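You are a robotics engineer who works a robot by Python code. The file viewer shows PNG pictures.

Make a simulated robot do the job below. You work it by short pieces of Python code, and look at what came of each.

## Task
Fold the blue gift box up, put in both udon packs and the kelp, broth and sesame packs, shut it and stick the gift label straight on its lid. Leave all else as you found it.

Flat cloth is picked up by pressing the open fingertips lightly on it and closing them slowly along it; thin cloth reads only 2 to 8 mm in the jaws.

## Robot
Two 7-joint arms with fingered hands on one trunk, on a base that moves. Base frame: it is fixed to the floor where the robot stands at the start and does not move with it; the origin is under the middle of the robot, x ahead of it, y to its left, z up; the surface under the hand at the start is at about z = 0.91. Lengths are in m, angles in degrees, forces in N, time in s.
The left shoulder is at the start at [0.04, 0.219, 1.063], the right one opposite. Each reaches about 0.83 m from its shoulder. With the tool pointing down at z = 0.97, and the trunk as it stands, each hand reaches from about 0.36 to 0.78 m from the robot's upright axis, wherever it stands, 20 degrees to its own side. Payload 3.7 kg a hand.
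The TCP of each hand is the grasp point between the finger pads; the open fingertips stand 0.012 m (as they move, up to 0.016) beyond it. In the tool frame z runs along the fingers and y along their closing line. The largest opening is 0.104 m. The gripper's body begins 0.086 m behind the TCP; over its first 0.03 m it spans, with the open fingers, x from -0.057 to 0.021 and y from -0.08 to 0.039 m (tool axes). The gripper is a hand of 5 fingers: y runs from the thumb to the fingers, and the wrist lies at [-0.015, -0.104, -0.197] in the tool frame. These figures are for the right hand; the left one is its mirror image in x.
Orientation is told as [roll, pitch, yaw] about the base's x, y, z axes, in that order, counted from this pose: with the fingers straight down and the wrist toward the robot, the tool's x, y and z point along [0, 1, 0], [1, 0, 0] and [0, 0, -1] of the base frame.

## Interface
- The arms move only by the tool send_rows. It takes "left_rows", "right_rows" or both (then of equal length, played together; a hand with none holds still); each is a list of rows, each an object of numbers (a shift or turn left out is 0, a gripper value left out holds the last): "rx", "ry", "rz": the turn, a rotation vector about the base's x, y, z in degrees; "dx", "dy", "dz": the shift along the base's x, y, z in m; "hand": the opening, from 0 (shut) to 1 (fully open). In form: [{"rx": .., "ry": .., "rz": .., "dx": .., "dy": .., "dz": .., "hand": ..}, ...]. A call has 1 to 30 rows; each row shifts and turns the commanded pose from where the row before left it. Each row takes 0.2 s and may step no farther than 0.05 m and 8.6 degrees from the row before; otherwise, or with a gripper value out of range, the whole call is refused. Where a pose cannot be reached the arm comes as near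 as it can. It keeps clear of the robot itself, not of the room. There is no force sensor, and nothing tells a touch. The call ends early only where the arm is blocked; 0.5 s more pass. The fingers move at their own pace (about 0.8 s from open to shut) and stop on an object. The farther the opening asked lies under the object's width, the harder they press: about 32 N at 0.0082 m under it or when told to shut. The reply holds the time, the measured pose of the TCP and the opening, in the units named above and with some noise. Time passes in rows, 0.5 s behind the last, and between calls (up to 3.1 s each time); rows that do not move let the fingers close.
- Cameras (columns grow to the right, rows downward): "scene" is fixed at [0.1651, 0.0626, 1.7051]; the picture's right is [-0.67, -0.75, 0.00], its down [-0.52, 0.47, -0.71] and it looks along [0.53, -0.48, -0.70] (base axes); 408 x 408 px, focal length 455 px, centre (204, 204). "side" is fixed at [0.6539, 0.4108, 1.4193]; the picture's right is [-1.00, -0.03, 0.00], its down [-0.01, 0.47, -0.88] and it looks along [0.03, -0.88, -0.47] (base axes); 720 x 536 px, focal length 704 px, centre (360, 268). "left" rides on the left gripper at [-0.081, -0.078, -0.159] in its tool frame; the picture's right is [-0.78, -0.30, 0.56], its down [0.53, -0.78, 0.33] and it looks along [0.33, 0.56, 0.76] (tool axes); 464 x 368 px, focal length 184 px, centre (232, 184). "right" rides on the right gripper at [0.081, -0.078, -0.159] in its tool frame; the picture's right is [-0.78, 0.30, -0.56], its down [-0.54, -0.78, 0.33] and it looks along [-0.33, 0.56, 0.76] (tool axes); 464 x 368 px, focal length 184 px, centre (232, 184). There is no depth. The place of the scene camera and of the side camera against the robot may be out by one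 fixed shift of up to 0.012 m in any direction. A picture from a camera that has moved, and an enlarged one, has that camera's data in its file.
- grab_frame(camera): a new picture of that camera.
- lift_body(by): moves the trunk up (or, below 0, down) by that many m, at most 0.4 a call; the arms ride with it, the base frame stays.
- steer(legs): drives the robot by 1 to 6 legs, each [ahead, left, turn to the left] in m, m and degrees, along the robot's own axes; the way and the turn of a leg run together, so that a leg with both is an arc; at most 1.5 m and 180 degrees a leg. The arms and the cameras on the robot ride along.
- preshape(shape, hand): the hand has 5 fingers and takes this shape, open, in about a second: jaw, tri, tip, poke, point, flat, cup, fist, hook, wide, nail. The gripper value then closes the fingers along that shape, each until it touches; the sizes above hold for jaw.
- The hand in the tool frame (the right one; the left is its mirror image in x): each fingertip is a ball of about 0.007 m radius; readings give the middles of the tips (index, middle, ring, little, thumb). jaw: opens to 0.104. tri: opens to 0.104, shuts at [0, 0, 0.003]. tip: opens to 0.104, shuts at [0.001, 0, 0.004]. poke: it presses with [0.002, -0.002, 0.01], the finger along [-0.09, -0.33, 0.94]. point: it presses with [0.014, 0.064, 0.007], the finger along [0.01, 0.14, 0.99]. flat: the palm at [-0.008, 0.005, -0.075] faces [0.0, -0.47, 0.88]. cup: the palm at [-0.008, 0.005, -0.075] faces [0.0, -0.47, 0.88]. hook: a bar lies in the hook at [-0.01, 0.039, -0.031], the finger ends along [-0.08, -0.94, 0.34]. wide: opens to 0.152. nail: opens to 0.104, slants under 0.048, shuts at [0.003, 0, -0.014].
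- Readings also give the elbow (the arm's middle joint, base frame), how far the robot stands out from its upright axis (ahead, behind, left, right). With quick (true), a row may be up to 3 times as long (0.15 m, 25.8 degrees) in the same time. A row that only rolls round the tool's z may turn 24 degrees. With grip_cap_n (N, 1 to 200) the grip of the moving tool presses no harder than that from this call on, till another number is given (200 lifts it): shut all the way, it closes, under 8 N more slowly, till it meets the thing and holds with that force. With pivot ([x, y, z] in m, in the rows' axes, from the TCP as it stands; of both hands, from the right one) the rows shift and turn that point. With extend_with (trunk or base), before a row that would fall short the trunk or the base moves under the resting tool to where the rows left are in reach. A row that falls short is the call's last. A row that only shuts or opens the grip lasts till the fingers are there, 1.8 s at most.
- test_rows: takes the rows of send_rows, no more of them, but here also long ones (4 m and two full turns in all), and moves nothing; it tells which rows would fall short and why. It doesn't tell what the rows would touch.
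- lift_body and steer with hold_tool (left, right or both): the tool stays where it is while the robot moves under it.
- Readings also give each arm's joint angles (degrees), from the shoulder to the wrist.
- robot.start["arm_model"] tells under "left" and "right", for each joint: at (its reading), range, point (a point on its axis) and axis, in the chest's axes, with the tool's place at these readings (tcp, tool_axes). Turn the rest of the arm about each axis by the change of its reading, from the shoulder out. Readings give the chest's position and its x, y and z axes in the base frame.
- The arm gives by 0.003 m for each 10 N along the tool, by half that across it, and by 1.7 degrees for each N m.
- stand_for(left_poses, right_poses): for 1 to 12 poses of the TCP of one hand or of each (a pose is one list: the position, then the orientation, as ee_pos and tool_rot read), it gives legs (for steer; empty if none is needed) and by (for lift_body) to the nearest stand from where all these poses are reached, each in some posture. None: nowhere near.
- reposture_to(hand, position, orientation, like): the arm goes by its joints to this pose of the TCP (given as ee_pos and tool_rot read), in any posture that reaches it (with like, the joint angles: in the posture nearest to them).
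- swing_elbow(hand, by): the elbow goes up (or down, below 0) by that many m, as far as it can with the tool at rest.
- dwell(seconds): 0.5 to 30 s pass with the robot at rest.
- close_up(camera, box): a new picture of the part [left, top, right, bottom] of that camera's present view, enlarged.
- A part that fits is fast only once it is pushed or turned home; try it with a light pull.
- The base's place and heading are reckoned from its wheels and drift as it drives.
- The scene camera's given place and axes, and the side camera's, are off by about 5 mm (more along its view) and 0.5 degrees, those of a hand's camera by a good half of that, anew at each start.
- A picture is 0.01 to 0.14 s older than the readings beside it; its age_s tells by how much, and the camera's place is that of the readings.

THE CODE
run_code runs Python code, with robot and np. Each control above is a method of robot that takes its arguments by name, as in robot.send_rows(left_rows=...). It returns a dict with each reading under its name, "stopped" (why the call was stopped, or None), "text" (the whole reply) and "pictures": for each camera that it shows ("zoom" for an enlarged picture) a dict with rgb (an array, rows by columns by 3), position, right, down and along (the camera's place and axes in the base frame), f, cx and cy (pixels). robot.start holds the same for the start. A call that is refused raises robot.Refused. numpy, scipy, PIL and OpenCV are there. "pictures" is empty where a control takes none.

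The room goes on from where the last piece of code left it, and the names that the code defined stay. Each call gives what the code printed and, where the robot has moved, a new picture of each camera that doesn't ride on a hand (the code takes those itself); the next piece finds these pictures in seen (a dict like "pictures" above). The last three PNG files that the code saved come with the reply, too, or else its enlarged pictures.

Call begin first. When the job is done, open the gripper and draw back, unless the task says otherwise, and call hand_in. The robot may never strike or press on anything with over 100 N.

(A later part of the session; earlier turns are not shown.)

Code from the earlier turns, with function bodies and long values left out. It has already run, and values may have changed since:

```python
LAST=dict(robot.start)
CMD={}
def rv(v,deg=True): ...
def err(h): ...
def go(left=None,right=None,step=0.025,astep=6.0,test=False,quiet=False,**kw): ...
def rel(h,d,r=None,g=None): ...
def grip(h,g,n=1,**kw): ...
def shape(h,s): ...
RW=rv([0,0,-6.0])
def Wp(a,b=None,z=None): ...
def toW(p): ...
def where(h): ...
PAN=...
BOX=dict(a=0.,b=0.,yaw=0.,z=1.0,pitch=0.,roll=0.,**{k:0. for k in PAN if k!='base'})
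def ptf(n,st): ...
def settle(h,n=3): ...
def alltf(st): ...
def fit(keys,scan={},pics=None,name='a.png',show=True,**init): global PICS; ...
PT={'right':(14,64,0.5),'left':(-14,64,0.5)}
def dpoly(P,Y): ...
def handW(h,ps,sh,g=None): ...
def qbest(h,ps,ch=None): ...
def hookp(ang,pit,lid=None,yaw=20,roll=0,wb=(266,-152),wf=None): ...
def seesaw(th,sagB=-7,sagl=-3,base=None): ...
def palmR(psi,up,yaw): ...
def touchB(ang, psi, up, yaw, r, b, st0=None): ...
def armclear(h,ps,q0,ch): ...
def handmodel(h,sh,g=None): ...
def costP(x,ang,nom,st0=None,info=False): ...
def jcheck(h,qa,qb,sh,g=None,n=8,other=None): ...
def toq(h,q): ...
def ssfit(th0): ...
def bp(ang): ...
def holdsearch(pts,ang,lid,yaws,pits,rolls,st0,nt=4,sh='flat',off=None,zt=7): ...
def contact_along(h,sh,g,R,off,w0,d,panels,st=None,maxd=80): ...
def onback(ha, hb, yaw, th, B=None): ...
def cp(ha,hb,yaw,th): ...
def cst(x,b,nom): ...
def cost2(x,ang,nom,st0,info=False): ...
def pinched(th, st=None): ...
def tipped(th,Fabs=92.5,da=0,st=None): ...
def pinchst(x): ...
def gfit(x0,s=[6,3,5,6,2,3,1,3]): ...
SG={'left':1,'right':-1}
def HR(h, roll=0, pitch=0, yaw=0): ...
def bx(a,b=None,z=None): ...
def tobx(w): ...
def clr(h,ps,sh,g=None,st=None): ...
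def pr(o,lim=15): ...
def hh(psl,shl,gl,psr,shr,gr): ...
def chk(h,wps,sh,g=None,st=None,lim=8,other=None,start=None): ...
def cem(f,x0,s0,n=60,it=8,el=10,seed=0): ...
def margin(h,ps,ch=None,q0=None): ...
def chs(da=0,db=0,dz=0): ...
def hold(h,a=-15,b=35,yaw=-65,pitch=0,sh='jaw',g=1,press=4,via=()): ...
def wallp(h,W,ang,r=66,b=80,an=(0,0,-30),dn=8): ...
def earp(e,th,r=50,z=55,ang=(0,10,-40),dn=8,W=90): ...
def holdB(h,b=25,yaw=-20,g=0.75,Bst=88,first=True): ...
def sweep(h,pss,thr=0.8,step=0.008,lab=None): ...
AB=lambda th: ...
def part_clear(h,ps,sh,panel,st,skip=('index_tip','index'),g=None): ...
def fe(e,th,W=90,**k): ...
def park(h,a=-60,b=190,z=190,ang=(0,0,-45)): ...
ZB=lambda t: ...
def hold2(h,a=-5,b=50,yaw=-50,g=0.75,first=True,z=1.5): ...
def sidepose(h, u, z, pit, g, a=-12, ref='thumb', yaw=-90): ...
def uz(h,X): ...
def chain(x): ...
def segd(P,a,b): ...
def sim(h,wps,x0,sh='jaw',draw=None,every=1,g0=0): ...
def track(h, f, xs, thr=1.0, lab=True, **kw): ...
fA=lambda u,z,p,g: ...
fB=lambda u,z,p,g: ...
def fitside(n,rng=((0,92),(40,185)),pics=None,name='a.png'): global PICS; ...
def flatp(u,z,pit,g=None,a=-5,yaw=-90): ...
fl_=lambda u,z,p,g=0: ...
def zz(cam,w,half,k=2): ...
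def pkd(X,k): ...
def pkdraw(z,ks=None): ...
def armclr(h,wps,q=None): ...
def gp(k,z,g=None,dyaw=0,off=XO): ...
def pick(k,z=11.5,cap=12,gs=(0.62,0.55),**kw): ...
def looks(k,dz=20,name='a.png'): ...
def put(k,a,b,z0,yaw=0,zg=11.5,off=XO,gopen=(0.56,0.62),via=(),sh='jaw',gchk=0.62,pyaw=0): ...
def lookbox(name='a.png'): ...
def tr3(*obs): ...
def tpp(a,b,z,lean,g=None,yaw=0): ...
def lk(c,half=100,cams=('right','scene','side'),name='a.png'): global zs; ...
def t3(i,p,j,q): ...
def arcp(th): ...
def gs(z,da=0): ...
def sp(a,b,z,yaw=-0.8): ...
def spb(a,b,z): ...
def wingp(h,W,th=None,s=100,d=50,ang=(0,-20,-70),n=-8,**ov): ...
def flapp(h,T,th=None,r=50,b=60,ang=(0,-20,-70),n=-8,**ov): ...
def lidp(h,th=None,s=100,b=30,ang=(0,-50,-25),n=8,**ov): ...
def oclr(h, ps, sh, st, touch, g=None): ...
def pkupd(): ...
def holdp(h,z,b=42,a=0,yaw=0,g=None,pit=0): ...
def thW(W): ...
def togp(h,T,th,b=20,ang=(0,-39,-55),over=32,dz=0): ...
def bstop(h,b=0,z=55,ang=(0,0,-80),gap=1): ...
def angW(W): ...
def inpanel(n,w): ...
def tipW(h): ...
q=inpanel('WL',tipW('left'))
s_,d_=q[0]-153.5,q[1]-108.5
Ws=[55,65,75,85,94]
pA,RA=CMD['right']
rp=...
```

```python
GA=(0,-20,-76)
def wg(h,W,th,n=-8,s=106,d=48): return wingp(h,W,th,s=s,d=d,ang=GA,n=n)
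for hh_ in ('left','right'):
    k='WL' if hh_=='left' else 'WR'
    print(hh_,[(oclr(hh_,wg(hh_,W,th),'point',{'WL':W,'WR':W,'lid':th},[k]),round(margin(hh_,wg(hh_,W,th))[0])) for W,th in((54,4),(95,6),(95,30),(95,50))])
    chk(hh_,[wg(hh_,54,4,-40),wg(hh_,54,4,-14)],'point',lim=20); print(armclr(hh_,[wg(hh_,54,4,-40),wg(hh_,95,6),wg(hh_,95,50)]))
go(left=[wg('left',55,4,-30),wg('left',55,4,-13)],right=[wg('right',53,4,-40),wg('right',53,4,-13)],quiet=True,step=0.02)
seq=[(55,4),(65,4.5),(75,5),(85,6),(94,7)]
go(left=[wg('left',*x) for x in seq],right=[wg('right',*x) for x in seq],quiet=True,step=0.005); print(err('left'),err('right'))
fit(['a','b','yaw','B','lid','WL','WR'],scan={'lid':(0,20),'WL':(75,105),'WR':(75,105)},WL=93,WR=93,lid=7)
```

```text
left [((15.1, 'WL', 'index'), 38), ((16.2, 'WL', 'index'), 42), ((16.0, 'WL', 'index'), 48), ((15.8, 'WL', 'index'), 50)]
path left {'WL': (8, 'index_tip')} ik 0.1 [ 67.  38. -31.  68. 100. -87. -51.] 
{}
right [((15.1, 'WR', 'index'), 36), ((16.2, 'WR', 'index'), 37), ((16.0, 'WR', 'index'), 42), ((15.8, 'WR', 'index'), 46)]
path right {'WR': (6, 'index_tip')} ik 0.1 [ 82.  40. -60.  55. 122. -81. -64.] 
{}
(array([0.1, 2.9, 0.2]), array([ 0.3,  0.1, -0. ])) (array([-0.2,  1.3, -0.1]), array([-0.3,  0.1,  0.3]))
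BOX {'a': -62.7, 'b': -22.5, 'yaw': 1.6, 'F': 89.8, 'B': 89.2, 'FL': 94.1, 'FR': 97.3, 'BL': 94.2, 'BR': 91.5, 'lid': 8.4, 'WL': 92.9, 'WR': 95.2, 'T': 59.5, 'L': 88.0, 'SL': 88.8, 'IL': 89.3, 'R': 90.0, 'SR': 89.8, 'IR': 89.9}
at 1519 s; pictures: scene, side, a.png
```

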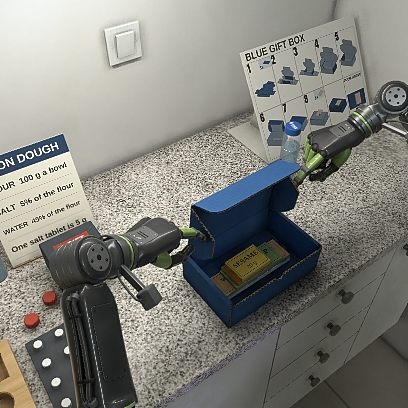

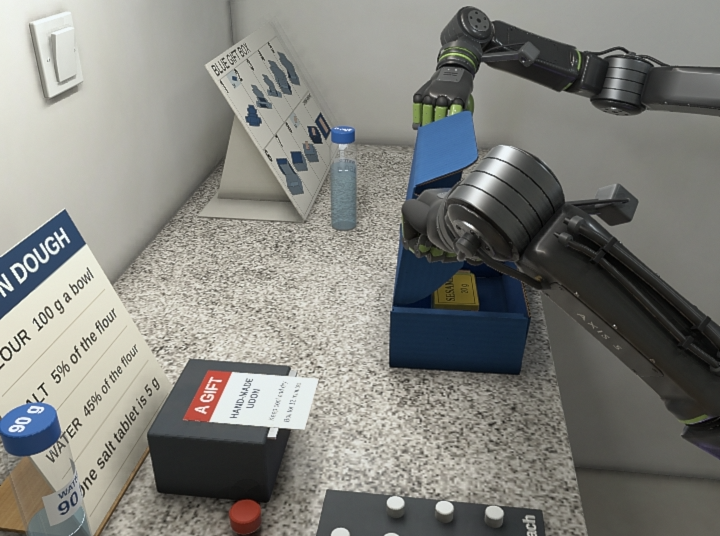

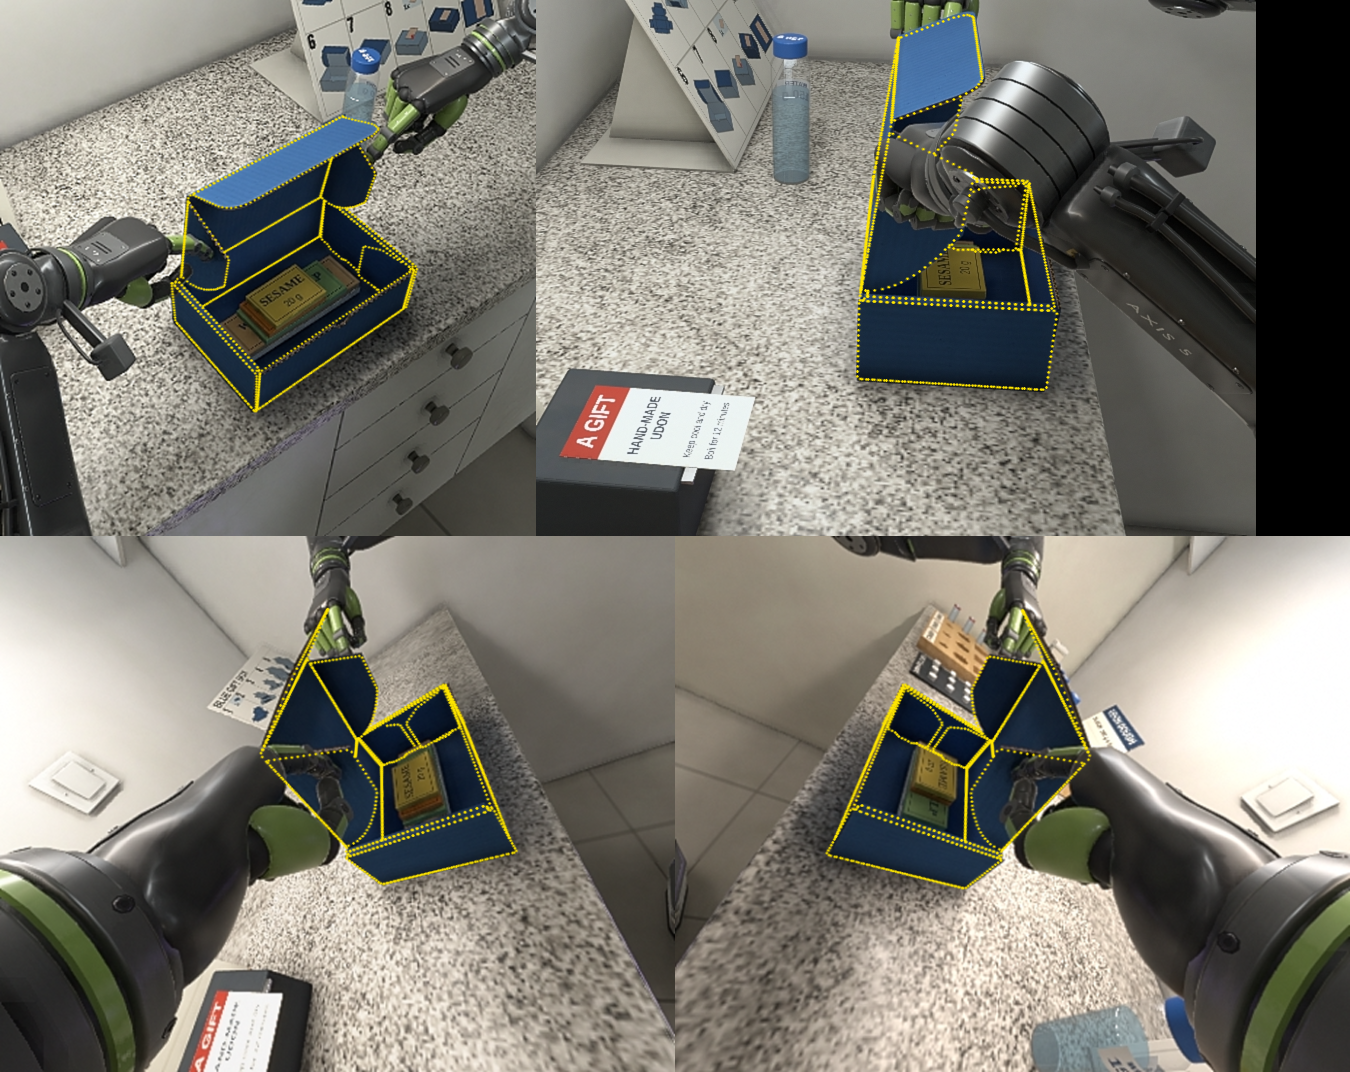

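```python
seq=[(94,t) for t in (11,15,19,23,27,32)]
go(left=[wg('left',*x) for x in seq],right=[wg('right',*x) for x in seq],quiet=True,step=0.005); print(err('left'),err('right'))
fit(['a','b','yaw','B','lid','WL','WR','T'],scan={'lid':(10,40)},lid=30)
```

```text
(array([-0.4,  0.7,  0.4]), array([0.3, 0.1, 0.1])) (array([-1.9,  0.5,  1.8]), array([-0.2,  0.1, -0. ]))
BOX {'a': -62.5, 'b': -22.2, 'yaw': 1.8, 'F': 89.8, 'B': 88.8, 'FL': 94.1, 'FR': 97.3, 'BL': 94.2, 'BR': 91.5, 'lid': 4.2, 'WL': 92.9, 'WR': 95.3, 'T': 59.0, 'L': 88.0, 'SL': 88.8, 'IL': 89.3, 'R': 90.0, 'SR': 89.8, 'IR': 89.9}
at 1522 s; pictures: scene, side, a.png
```

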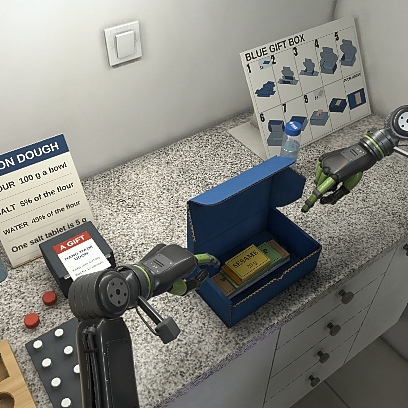

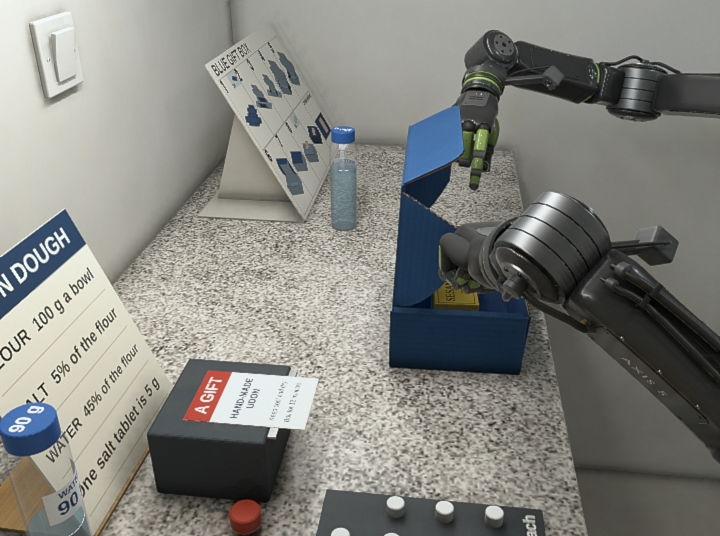

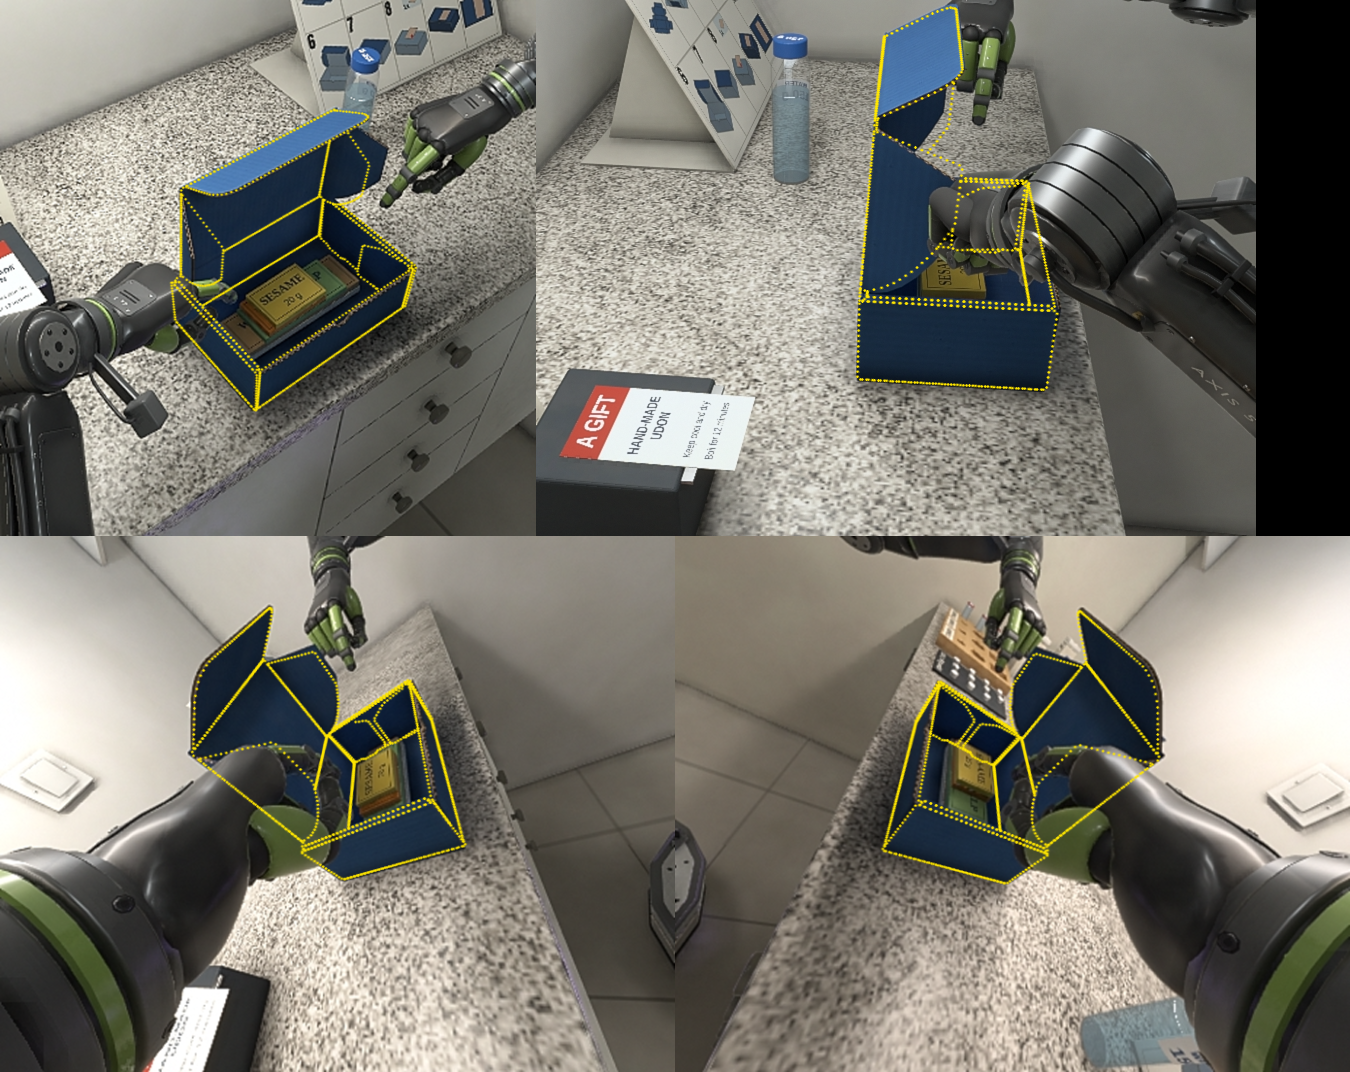

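```python
Rb=RW@rv([0,0,BOX['yaw']])
go(left=[rel('left',Rb@np.array([-0.005,0.05,0.005])),rel('left',Rb@np.array([0,0.10,0.06]))],right=[rel('right',Rb@np.array([-0.005,-0.05,0.005])),rel('right',Rb@np.array([0,-0.10,0.06]))],quiet=True,step=0.015)
fit(['a','b','yaw','B','F','lid','WL','WR','T'],scan={'WL':(40,80),'WR':(40,80)},WL=58,WR=58); pkupd()
src='''
def corner(h,x,th,W=94,g=0.5,db=0,dn=0):
    # x: thumb (s,d), index s, tilt ; hand fixed in the lid's frame. (s,b,n) lid axes
    s=SG[h]; st,dt,si,tilt=x; w=52*g+7
    It=np.array([-5.7*s,w+0.5,3.9]); Tt=np.array([0,-w-1.5,3.3]); L=np.linalg.norm(It-Tt)
    Wr=np.radians(W); T=np.array([153.5+st,108.5+dt*np.cos(Wr)+8*np.sin(Wr),dt*np.sin(Wr)-8*np.cos(Wr)])
    dbb=np.sqrt(max(L*L-(T[2]+8)**2-(si-st)**2,1)); I=np.array([153.5+si,T[1]-dbb,-8.])
    T=T+[0,db,dn]; I=I+[0,db,dn]; T[1]*=s; I[1]*=s
    u=(I-T)/np.linalg.norm(I-T); zz_=np.array([-1.,0,0]); zz_-=u*(zz_@u); zz_/=np.linalg.norm(zz_)
    o=np.cross(u,zz_); o*=np.sign(o[1]*s); zz_=zz_*np.cos(np.radians(tilt))-o*np.sin(np.radians(tilt))
    ut=(It-Tt)/L; zt=np.array([0,0,1.]); zt-=ut*(zt@ut); zt/=np.linalg.norm(zt)
    Rl=np.c_[u,zz_,np.cross(u,zz_)]@np.c_[ut,zt,np.cross(ut,zt)].T
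    Rp,t=ptf('lid',dict(BOX,lid=th)); Rw=Rp@Rl; pw=Rp@(T-Rl@Tt)+t
    return (Wp(pw),RW@Rw),abs(I[1])
def cclr(h,ps,g,st):
    N,X,r=handW(h,ps,'jaw',g); T=alltf(dict(BOX,**st)); best=(999,'',''); wk='WL' if h=='left' else 'WR'
    for n in PAN:
        d=dpoly(PAN[n][3],(X-T[n][1])@T[n][0])-1-r
        for pn,f in((wk,'thumb'),('lid','index')):
            if n==pn:
                dist=np.linalg.norm(X-X[N==f+'_tip'][0],axis=1); d=np.where(np.isin(N,[f,f+'_tip']),d+np.maximum(0,14-0.3*dist)+(dist<8)*20,d)
        if n=='lid': d=np.where(np.isin(N,['middle','middle_tip']),d+8,d)
        i=d.argmin(); best=min(best,(round(float(d[i]),1),n,str(N[i])))
    return best
'''
open('lib9.py','a').write(src); exec(src)
for g in (0.42,0.5):
 for tilt in (15,30,45):
  for si in (105,120):
    x=(104,46,si,tilt); o=[]
    for th in (5,28,50):
        ps,bi=corner('left',x,th,g=g); pr2,_=corner('right',x,th,g=g)
        o.append((cclr('left',ps,g,dict(lid=th,WL=94,WR=94)),round(margin('left',ps)[0]),round(margin('right',pr2)[0])))
    print(g,x,round(bi),o)
```

```text
BOX {'a': -62.4, 'b': -22.5, 'yaw': 1.8, 'F': 89.8, 'B': 88.8, 'FL': 94.1, 'FR': 97.3, 'BL': 94.2, 'BR': 91.5, 'lid': 4.2, 'WL': 66.0, 'WR': 66.0, 'T': 59.0, 'L': 88.0, 'SL': 88.8, 'IL': 89.3, 'R': 90.0, 'SR': 89.8, 'IR': 89.9}
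0.42 (104, 46, 105, 15) 88 [((5.8, 'WL', 'middle_tip'), 56, 56), ((5.8, 'WL', 'middle_tip'), 29, 33), ((5.8, 'WL', 'middle_tip'), 14, 18)]
0.42 (104, 46, 120, 15) 94 [((-1.8, 'T', 'index'), 43, 48), ((-1.8, 'T', 'index'), 20, 25), ((-1.8, 'T', 'index'), 15, 19)]
0.42 (104, 46, 105, 30) 88 [((5.8, 'WL', 'middle_tip'), 58, 56), ((5.8, 'WL', 'middle_tip'), 34, 40), ((5.8, 'WL', 'middle_tip'), 20, 25)]
0.42 (104, 46, 120, 30) 94 [((1.7, 'T', 'index'), 48, 54), ((1.7, 'T', 'index'), 27, 32), ((1.7, 'T', 'index'), 21, 26)]
0.42 (104, 46, 105, 45) 88 [((6.3, 'WL', 'middle_tip'), 53, 50), ((6.3, 'WL', 'middle_tip'), 42, 49), ((6.3, 'WL', 'middle_tip'), 29, 35)]
0.42 (104, 46, 120, 45) 94 [((2.7, 'WL', 'index'), 54, 62), ((2.7, 'WL', 'index'), 36, 42), ((2.7, 'WL', 'index'), 30, 36)]
0.5 (104, 46, 105, 15) 72 [((6.3, 'T', 'index'), 57, 56), ((6.3, 'T', 'index'), 34, 38), ((6.3, 'T', 'index'), 17, 21)]
0.5 (104, 46, 120, 15) 75 [((-0.8, 'T', 'index'), 53, 59), ((-0.8, 'T', 'index'), 27, 32), ((-0.8, 'T', 'index'), 17, 21)]
0.5 (104, 46, 105, 30) 72 [((13.1, 'T', 'index'), 52, 49), ((13.1, 'T', 'index'), 42, 48), ((13.1, 'T', 'index'), 25, 30)]
0.5 (104, 46, 120, 30) 75 [((3.8, 'T', 'index'), 58, 55), ((3.8, 'T', 'index'), 37, 42), ((3.8, 'T', 'index'), 24, 30)]
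0.5 (104, 46, 105, 45) 72 [((13.2, 'lid', 'ring_tip'), 43, 39), ((13.2, 'lid', 'ring_tip'), 52, 59), ((13.2, 'lid', 'ring_tip'), 35, 41)]
0.5 (104, 46, 120, 45) 75 [((8.9, 'T', 'index'), 53, 49), ((8.9, 'T', 'index'), 48, 52), ((8.9, 'T', 'index'), 35, 42)]
at 1525 s; pictures: scene, side, a.png
```

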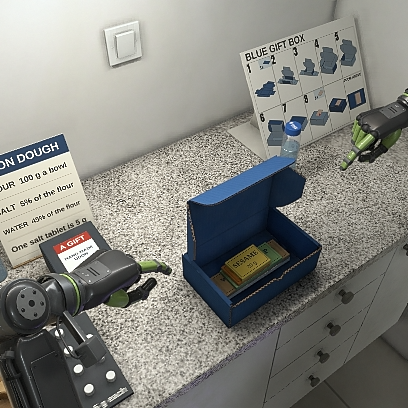

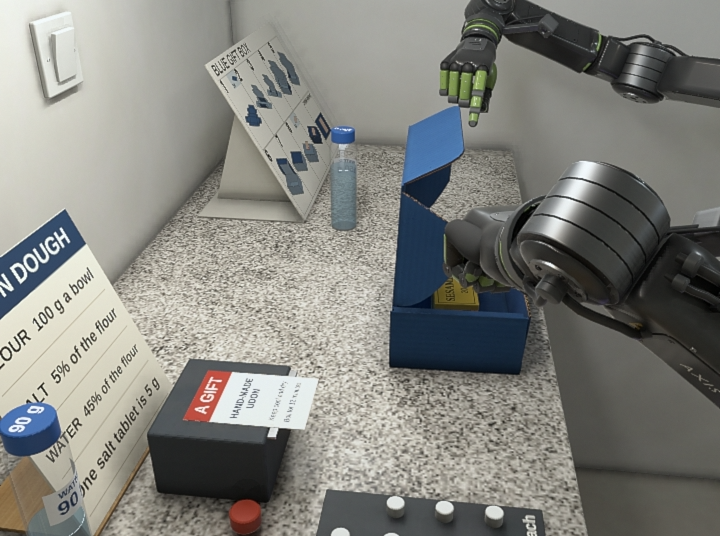

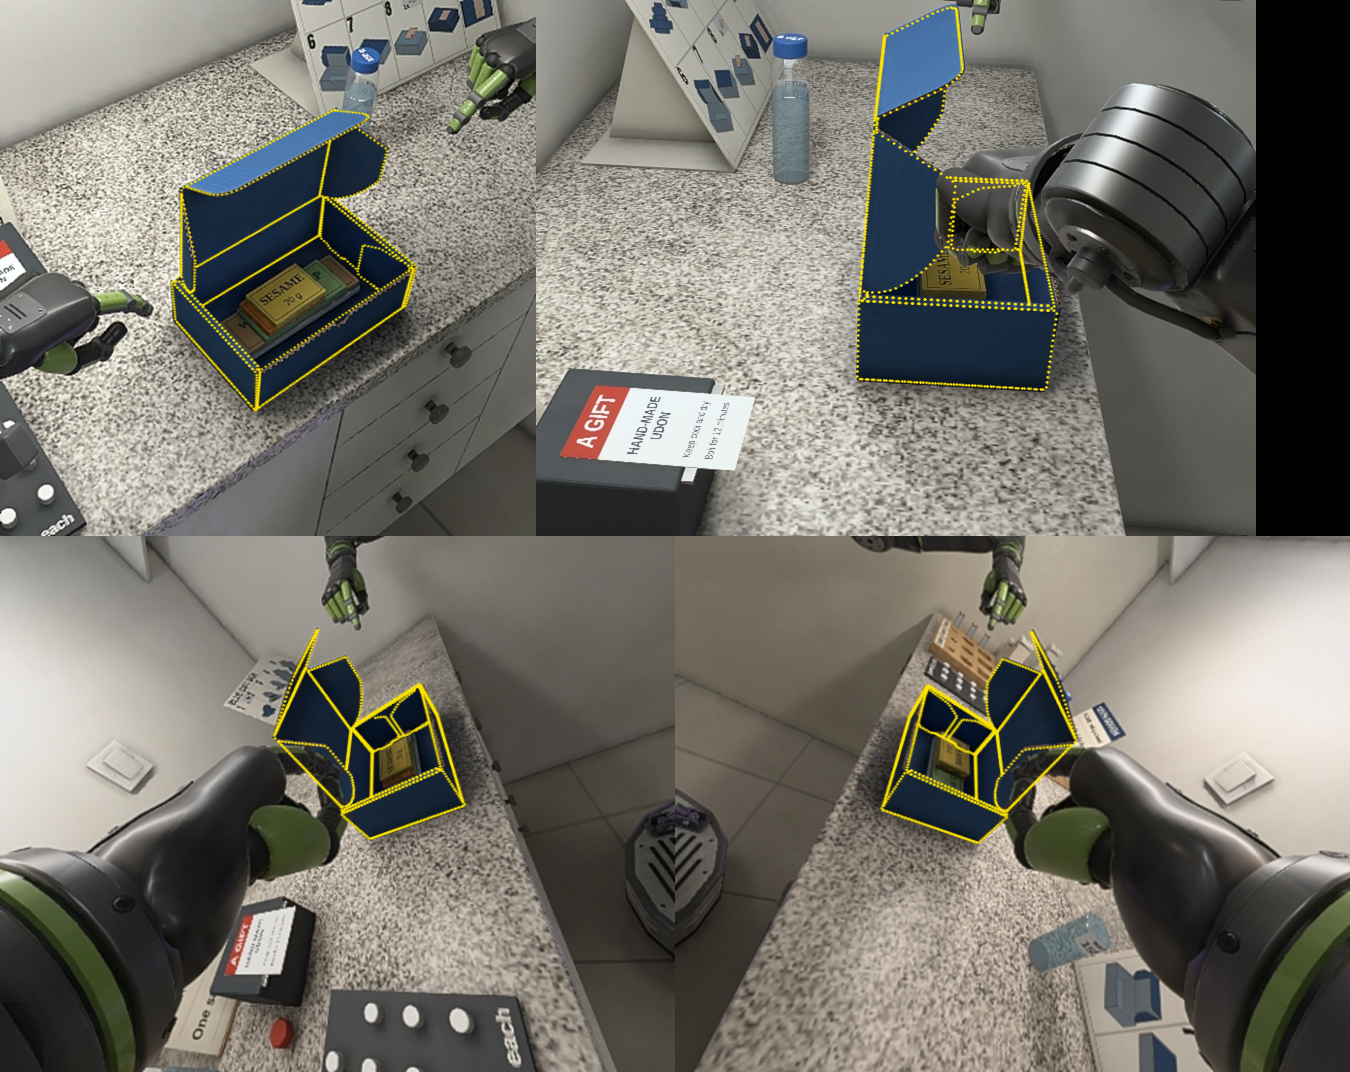

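```python
XC=(104,46,106,40); GC=0.5
def cn(h,th,db=0,dn=0,W=95): return corner(h,XC,th,W=W,g=GC,db=db,dn=dn)[0]
for th in (5,30,52): print(th,hh(cn('left',th),'jaw',GC,cn('right',th),'jaw',GC),pr(clr('left',cn('left',th),'jaw',GC,dict(lid=th,WL=94,WR=94)),25),pr(clr('right',cn('right',th),'jaw',GC,dict(lid=th,WL=94,WR=94)),25))
P={}
for hh_ in ('left','right'):
    P[hh_]=[cn(hh_,4,130,-12)]
    chk(hh_,P[hh_],'point',lim=40); print(armclr(hh_,P[hh_]+[cn(hh_,4),cn(hh_,52)]))
    chk(hh_,[cn(hh_,4,36,-12)],'jaw',GC,lim=20,start=P[hh_][0])
go(left=P['left'],right=P['right'],quiet=True)
for hh_ in ('left','right'): shape(hh_,'jaw'); grip(hh_,GC,2)
for hh_ in ('left','right'): settle(hh_,4); print(LAST[hh_+'_fingertips'])
go(left=cn('left',4,34,-11),right=cn('right',4,34,-11),quiet=True,step=0.015)
where('left'); where('right')
lk(bx(50,0,180),190,cams=('left','scene','right'),name='c.png')
```

```text
5 (129, 'index_tip', 'index_tip') {'lid': (-1, 'index_tip'), 'WL': (-2, 'thumb_tip'), 'T': (17, 'index')} {'lid': (-1, 'index_tip'), 'WR': (-2, 'thumb_tip'), 'T': (17, 'index')}
30 (129, 'index_tip', 'index_tip') {'lid': (-1, 'index_tip'), 'WL': (-2, 'thumb_tip'), 'T': (17, 'index')} {'lid': (-1, 'index_tip'), 'WR': (-2, 'thumb_tip'), 'T': (17, 'index')}
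52 (129, 'index_tip', 'index_tip') {'lid': (-1, 'index_tip'), 'WL': (-2, 'thumb_tip'), 'T': (17, 'index'), 'L': (24, 'thumb_tip'), 'SL': (22, 'thumb_tip'), 'IL': (22, 'thumb_tip')} {'lid': (-1, 'index_tip'), 'WR': (-2, 'thumb_tip'), 'T': (17, 'index'), 'R': (23, 'thumb_tip'), 'SR': (22, 'thumb_tip'), 'IR': (22, 'thumb_tip')}
path left {} ik 0.2 [ 78.  34. -37.  48.  96. -90.  -6.] 
{}
path left {'lid': (12, 'index_tip'), 'WL': (12, 'index_tip')} ik 0.2 [ 76.  28. -39.  57.  93. -83.   5.] 
path right {'bottle': (36, 'little')} ik 0.2 [ 92.  28. -67.  26. 120. -88. -22.] 
{}
path right {'lid': (12, 'index_tip'), 'WR': (12, 'index_tip'), 'bottle': (29, 'little')} ik 0.2 [ 89.  28. -68.  45. 118. -76.  -8.] 
[[-0.0057, 0.0332, 0.0038], [0.0105, 0.0328, 0.0046], [0.0268, 0.0342, -0.0003], [0.0435, 0.0366, -0.0118], [0.0003, -0.0348, 0.0027]]
[[0.0067, 0.0319, 0.0045], [-0.0114, 0.0333, 0.004], [-0.0272, 0.0346, -0.0005], [-0.0422, 0.035, -0.0123], [-0.0003, -0.0339, 0.0029]]
left W [  1.9 108.3 183.3] [-38.5  -1.2 -31.3] err [ 1.3 -0.7 -0.7] [ 0.1  0.1 -0.1] q [74.9, 27.6, -36.9, 58.8, 91.1, -83.9, 5.2] w 0.0516
right W [   7.  -149.5  182. ] [38.9 -1.2 34.6] err [-1.6  0.3 -2. ] [ 0.3  0.3 -0.1] q [87.5, 29.3, -66.3, 48.9, 116.9, -75.4, -5.1] w 0.052
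at 1539 s; pictures: scene, side, c.png
```

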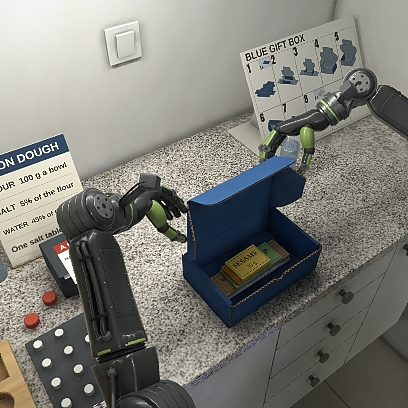

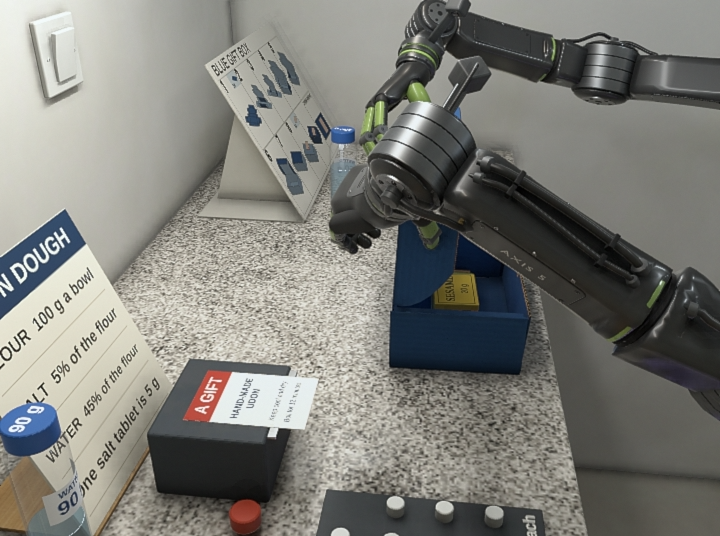

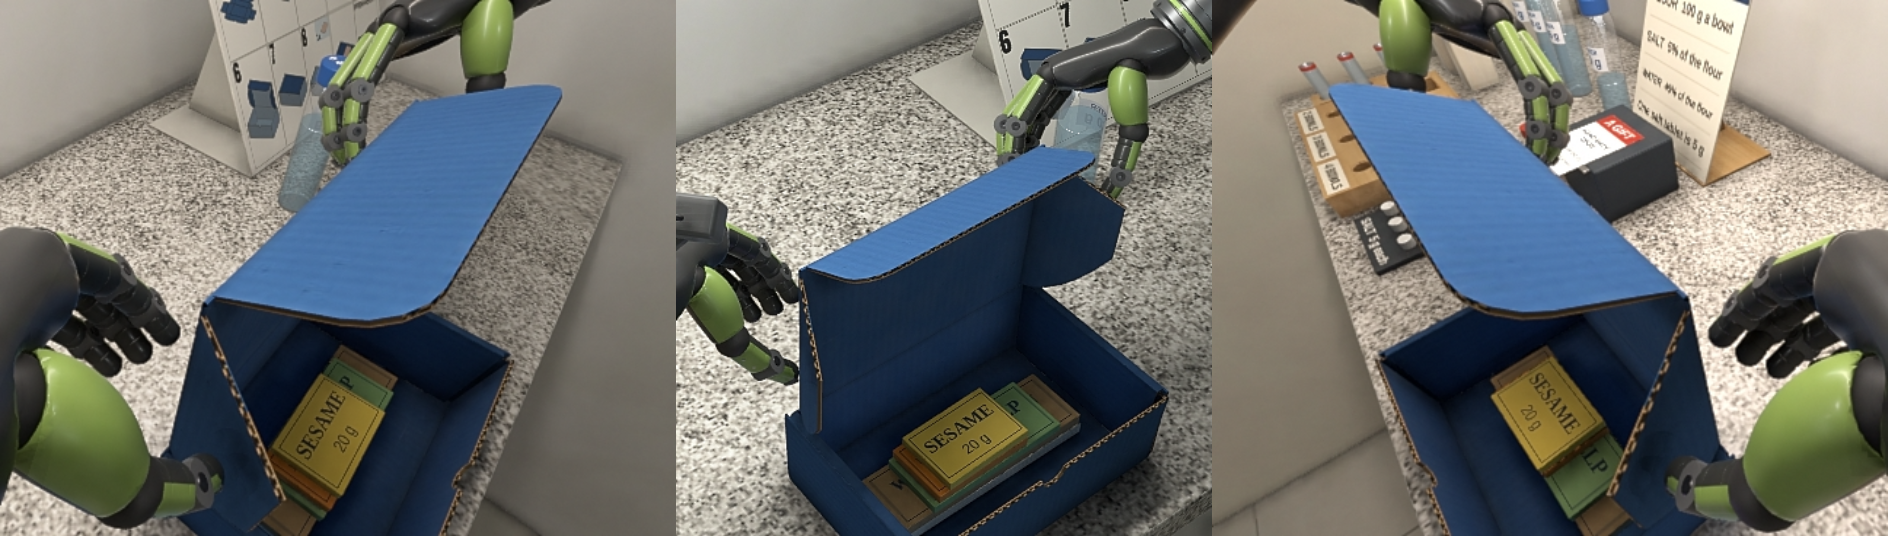

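```python
seq=[(4,22,-7),(4,11,-3),(4.5,0,-1),(8,0,0),(12,0,0),(15,0,0)]
go(left=[cn('left',*x) for x in seq],right=[cn('right',*x) for x in seq],quiet=True,step=0.005,astep=2); print(err('left'),err('right'))
fit(['a','b','yaw','B','lid','WL','WR','T'],scan={'lid':(5,25),'WL':(75,105),'WR':(75,105)},WL=93,WR=93,lid=15)
```

```text
(array([1. , 0.6, 2.1]), array([ 0. , -0.3, -0.2])) (array([-1.7,  1.5,  0.4]), array([ 0.3,  0.3, -0.3]))
BOX {'a': -66.0, 'b': -23.8, 'yaw': 0.5, 'F': 89.8, 'B': 88.2, 'FL': 94.1, 'FR': 97.3, 'BL': 94.2, 'BR': 91.5, 'lid': 14.3, 'WL': 96.5, 'WR': 99.5, 'T': 58.2, 'L': 88.0, 'SL': 88.8, 'IL': 89.3, 'R': 90.0, 'SR': 89.8, 'IR': 89.9}
at 1543 s; pictures: scene, side, a.png
```

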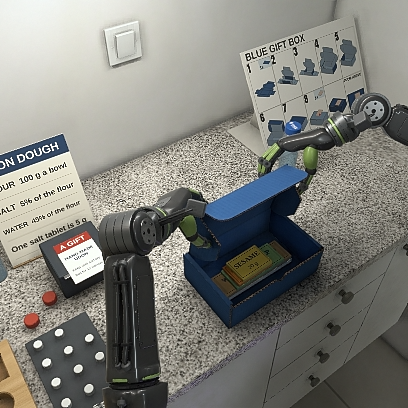

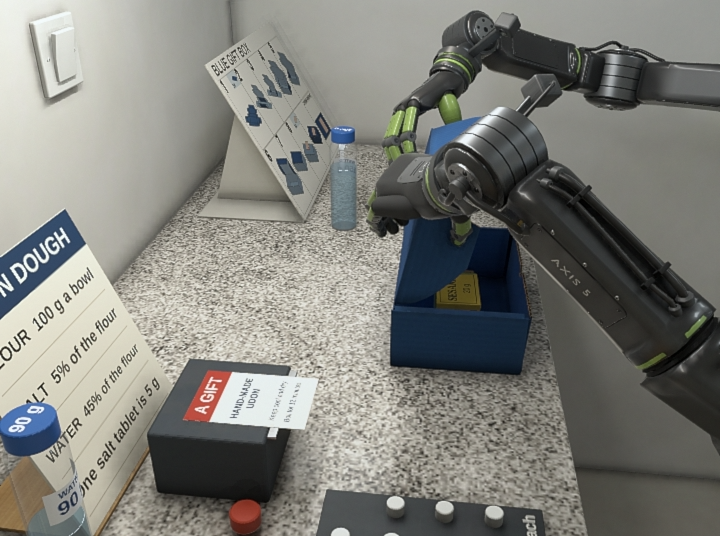

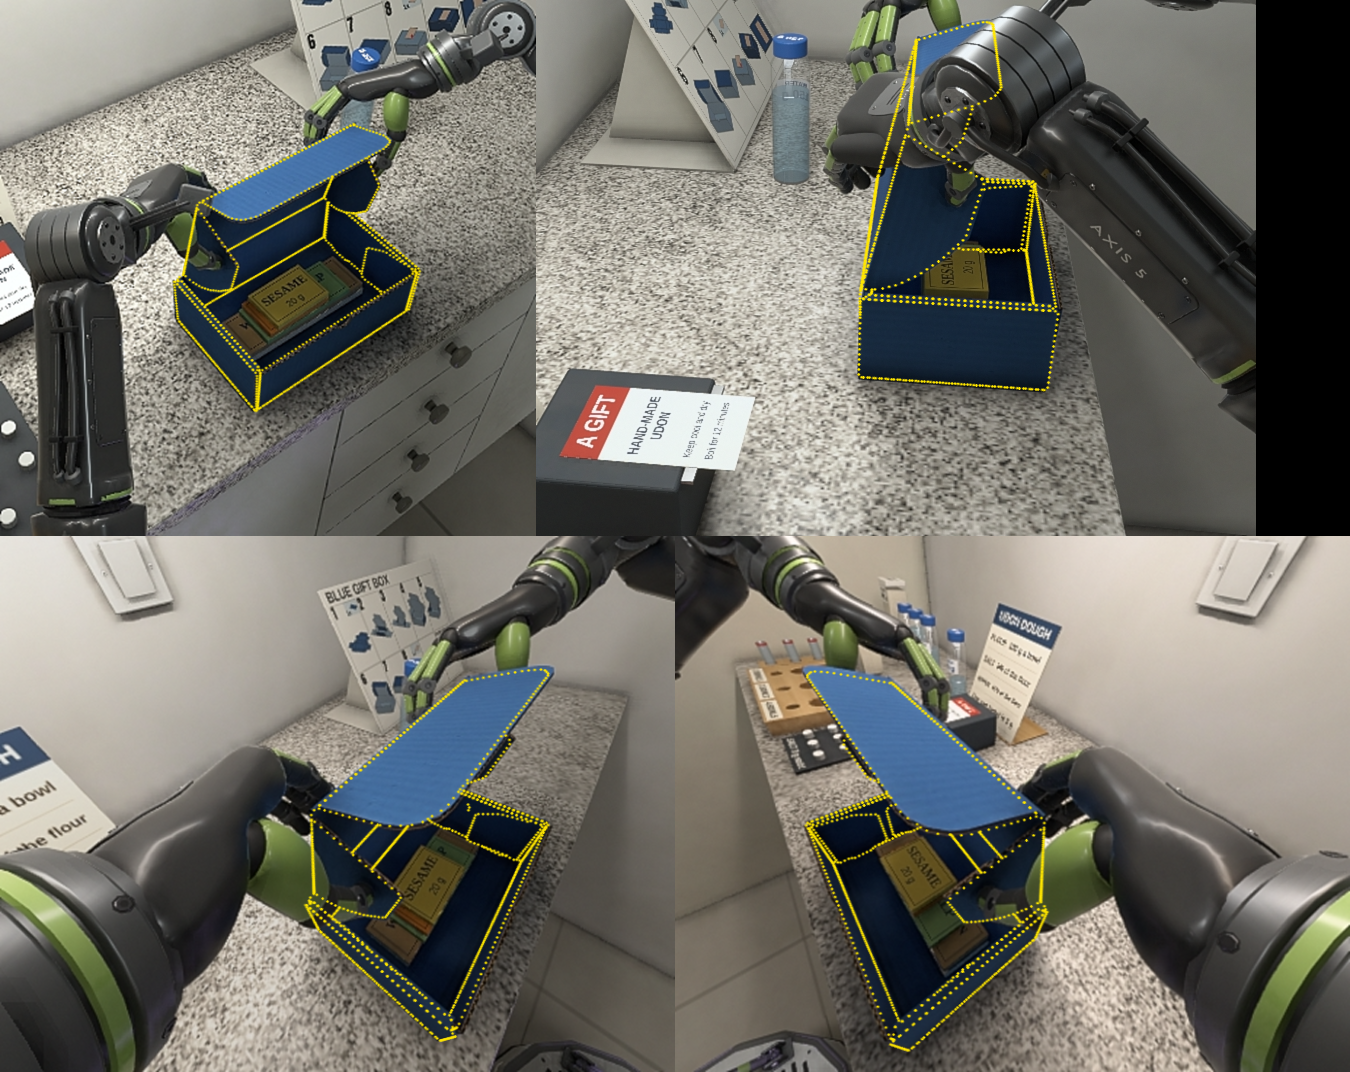

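```python
seq=[(t,3,0) for t in (16,20,24,28,32,35)]
go(left=[cn('left',*x) for x in seq],right=[cn('right',*x) for x in seq],quiet=True,step=0.006,astep=2.5); print(err('left'),err('right'))
fit(['a','b','yaw','B','lid','WL','WR','T'],scan={'lid':(20,42)},WL=93,WR=93,lid=34)
```

```text
(array([1.7, 0.4, 1.5]), array([ 0. , -0.3, -0.1])) (array([-2.9,  1.4, -0.4]), array([ 0.5, -0.3,  0.2]))
BOX {'a': -71.8, 'b': -24.5, 'yaw': -0.7, 'F': 89.8, 'B': 88.0, 'FL': 94.1, 'FR': 97.3, 'BL': 94.2, 'BR': 91.5, 'lid': 33.1, 'WL': 92.9, 'WR': 93.2, 'T': 57.5, 'L': 88.0, 'SL': 88.8, 'IL': 89.3, 'R': 90.0, 'SR': 89.8, 'IR': 89.9}
at 1547 s; pictures: scene, side, a.png
```

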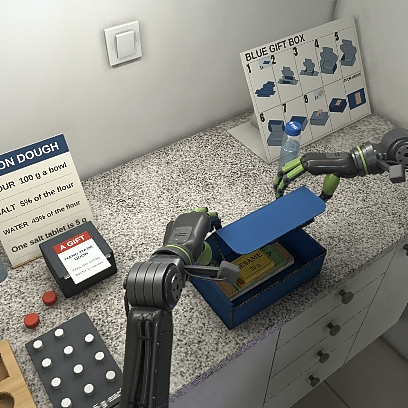

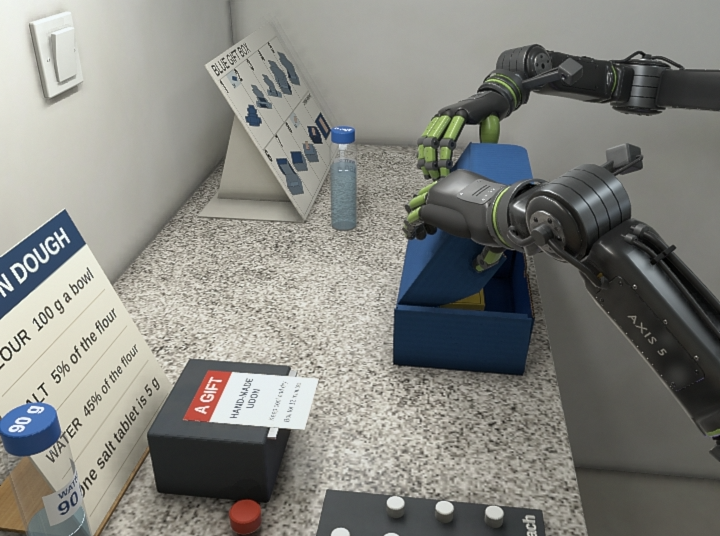

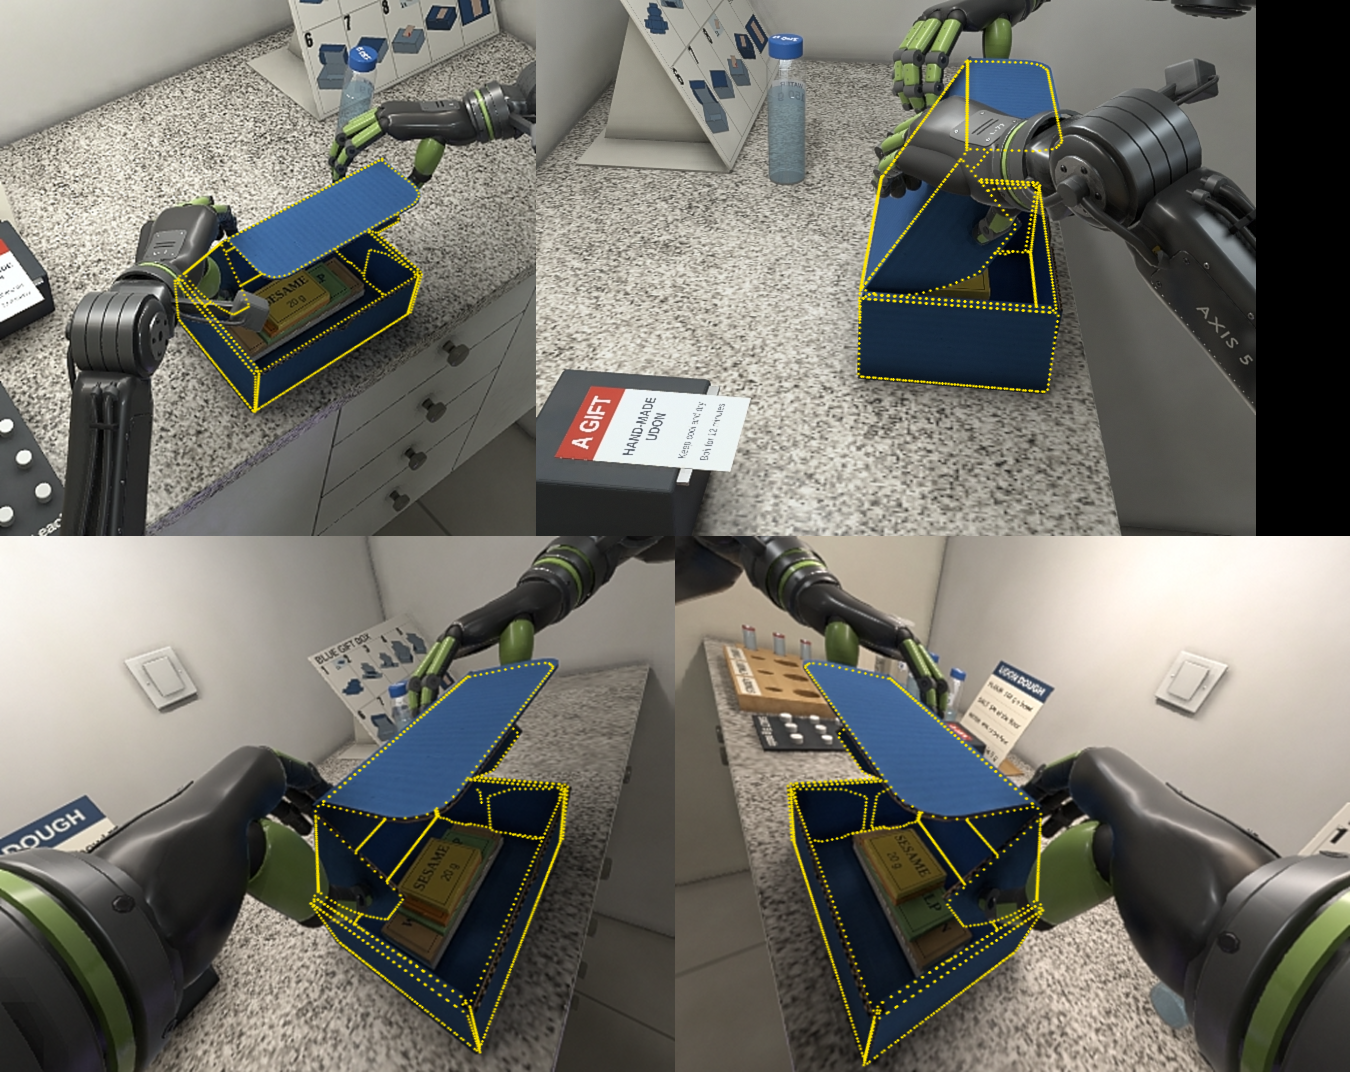

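```python
seq=[(t,3,0) for t in (37,41,45,49,52,55)]
go(left=[cn('left',*x) for x in seq],right=[cn('right',*x) for x in seq],quiet=True,step=0.006,astep=2.5); print(err('left'),err('right'))
fit(['a','b','yaw','B','lid','WL','WR','T'],scan={'lid':(40,62)},WL=93,WR=93,lid=54)
```

```text
(array([ 2.8, -0.9,  1.6]), array([ 0.1,  0. , -0.2])) (array([-3.9,  2.5, -0.1]), array([ 0.5, -0. ,  0.1]))
BOX {'a': -77.2, 'b': -25.9, 'yaw': -2.5, 'F': 89.8, 'B': 91.0, 'FL': 94.1, 'FR': 97.3, 'BL': 94.2, 'BR': 91.5, 'lid': 49.2, 'WL': 93.0, 'WR': 93.4, 'T': 59.9, 'L': 88.0, 'SL': 88.8, 'IL': 89.3, 'R': 90.0, 'SR': 89.8, 'IR': 89.9}
at 1550 s; pictures: scene, side, a.png
```

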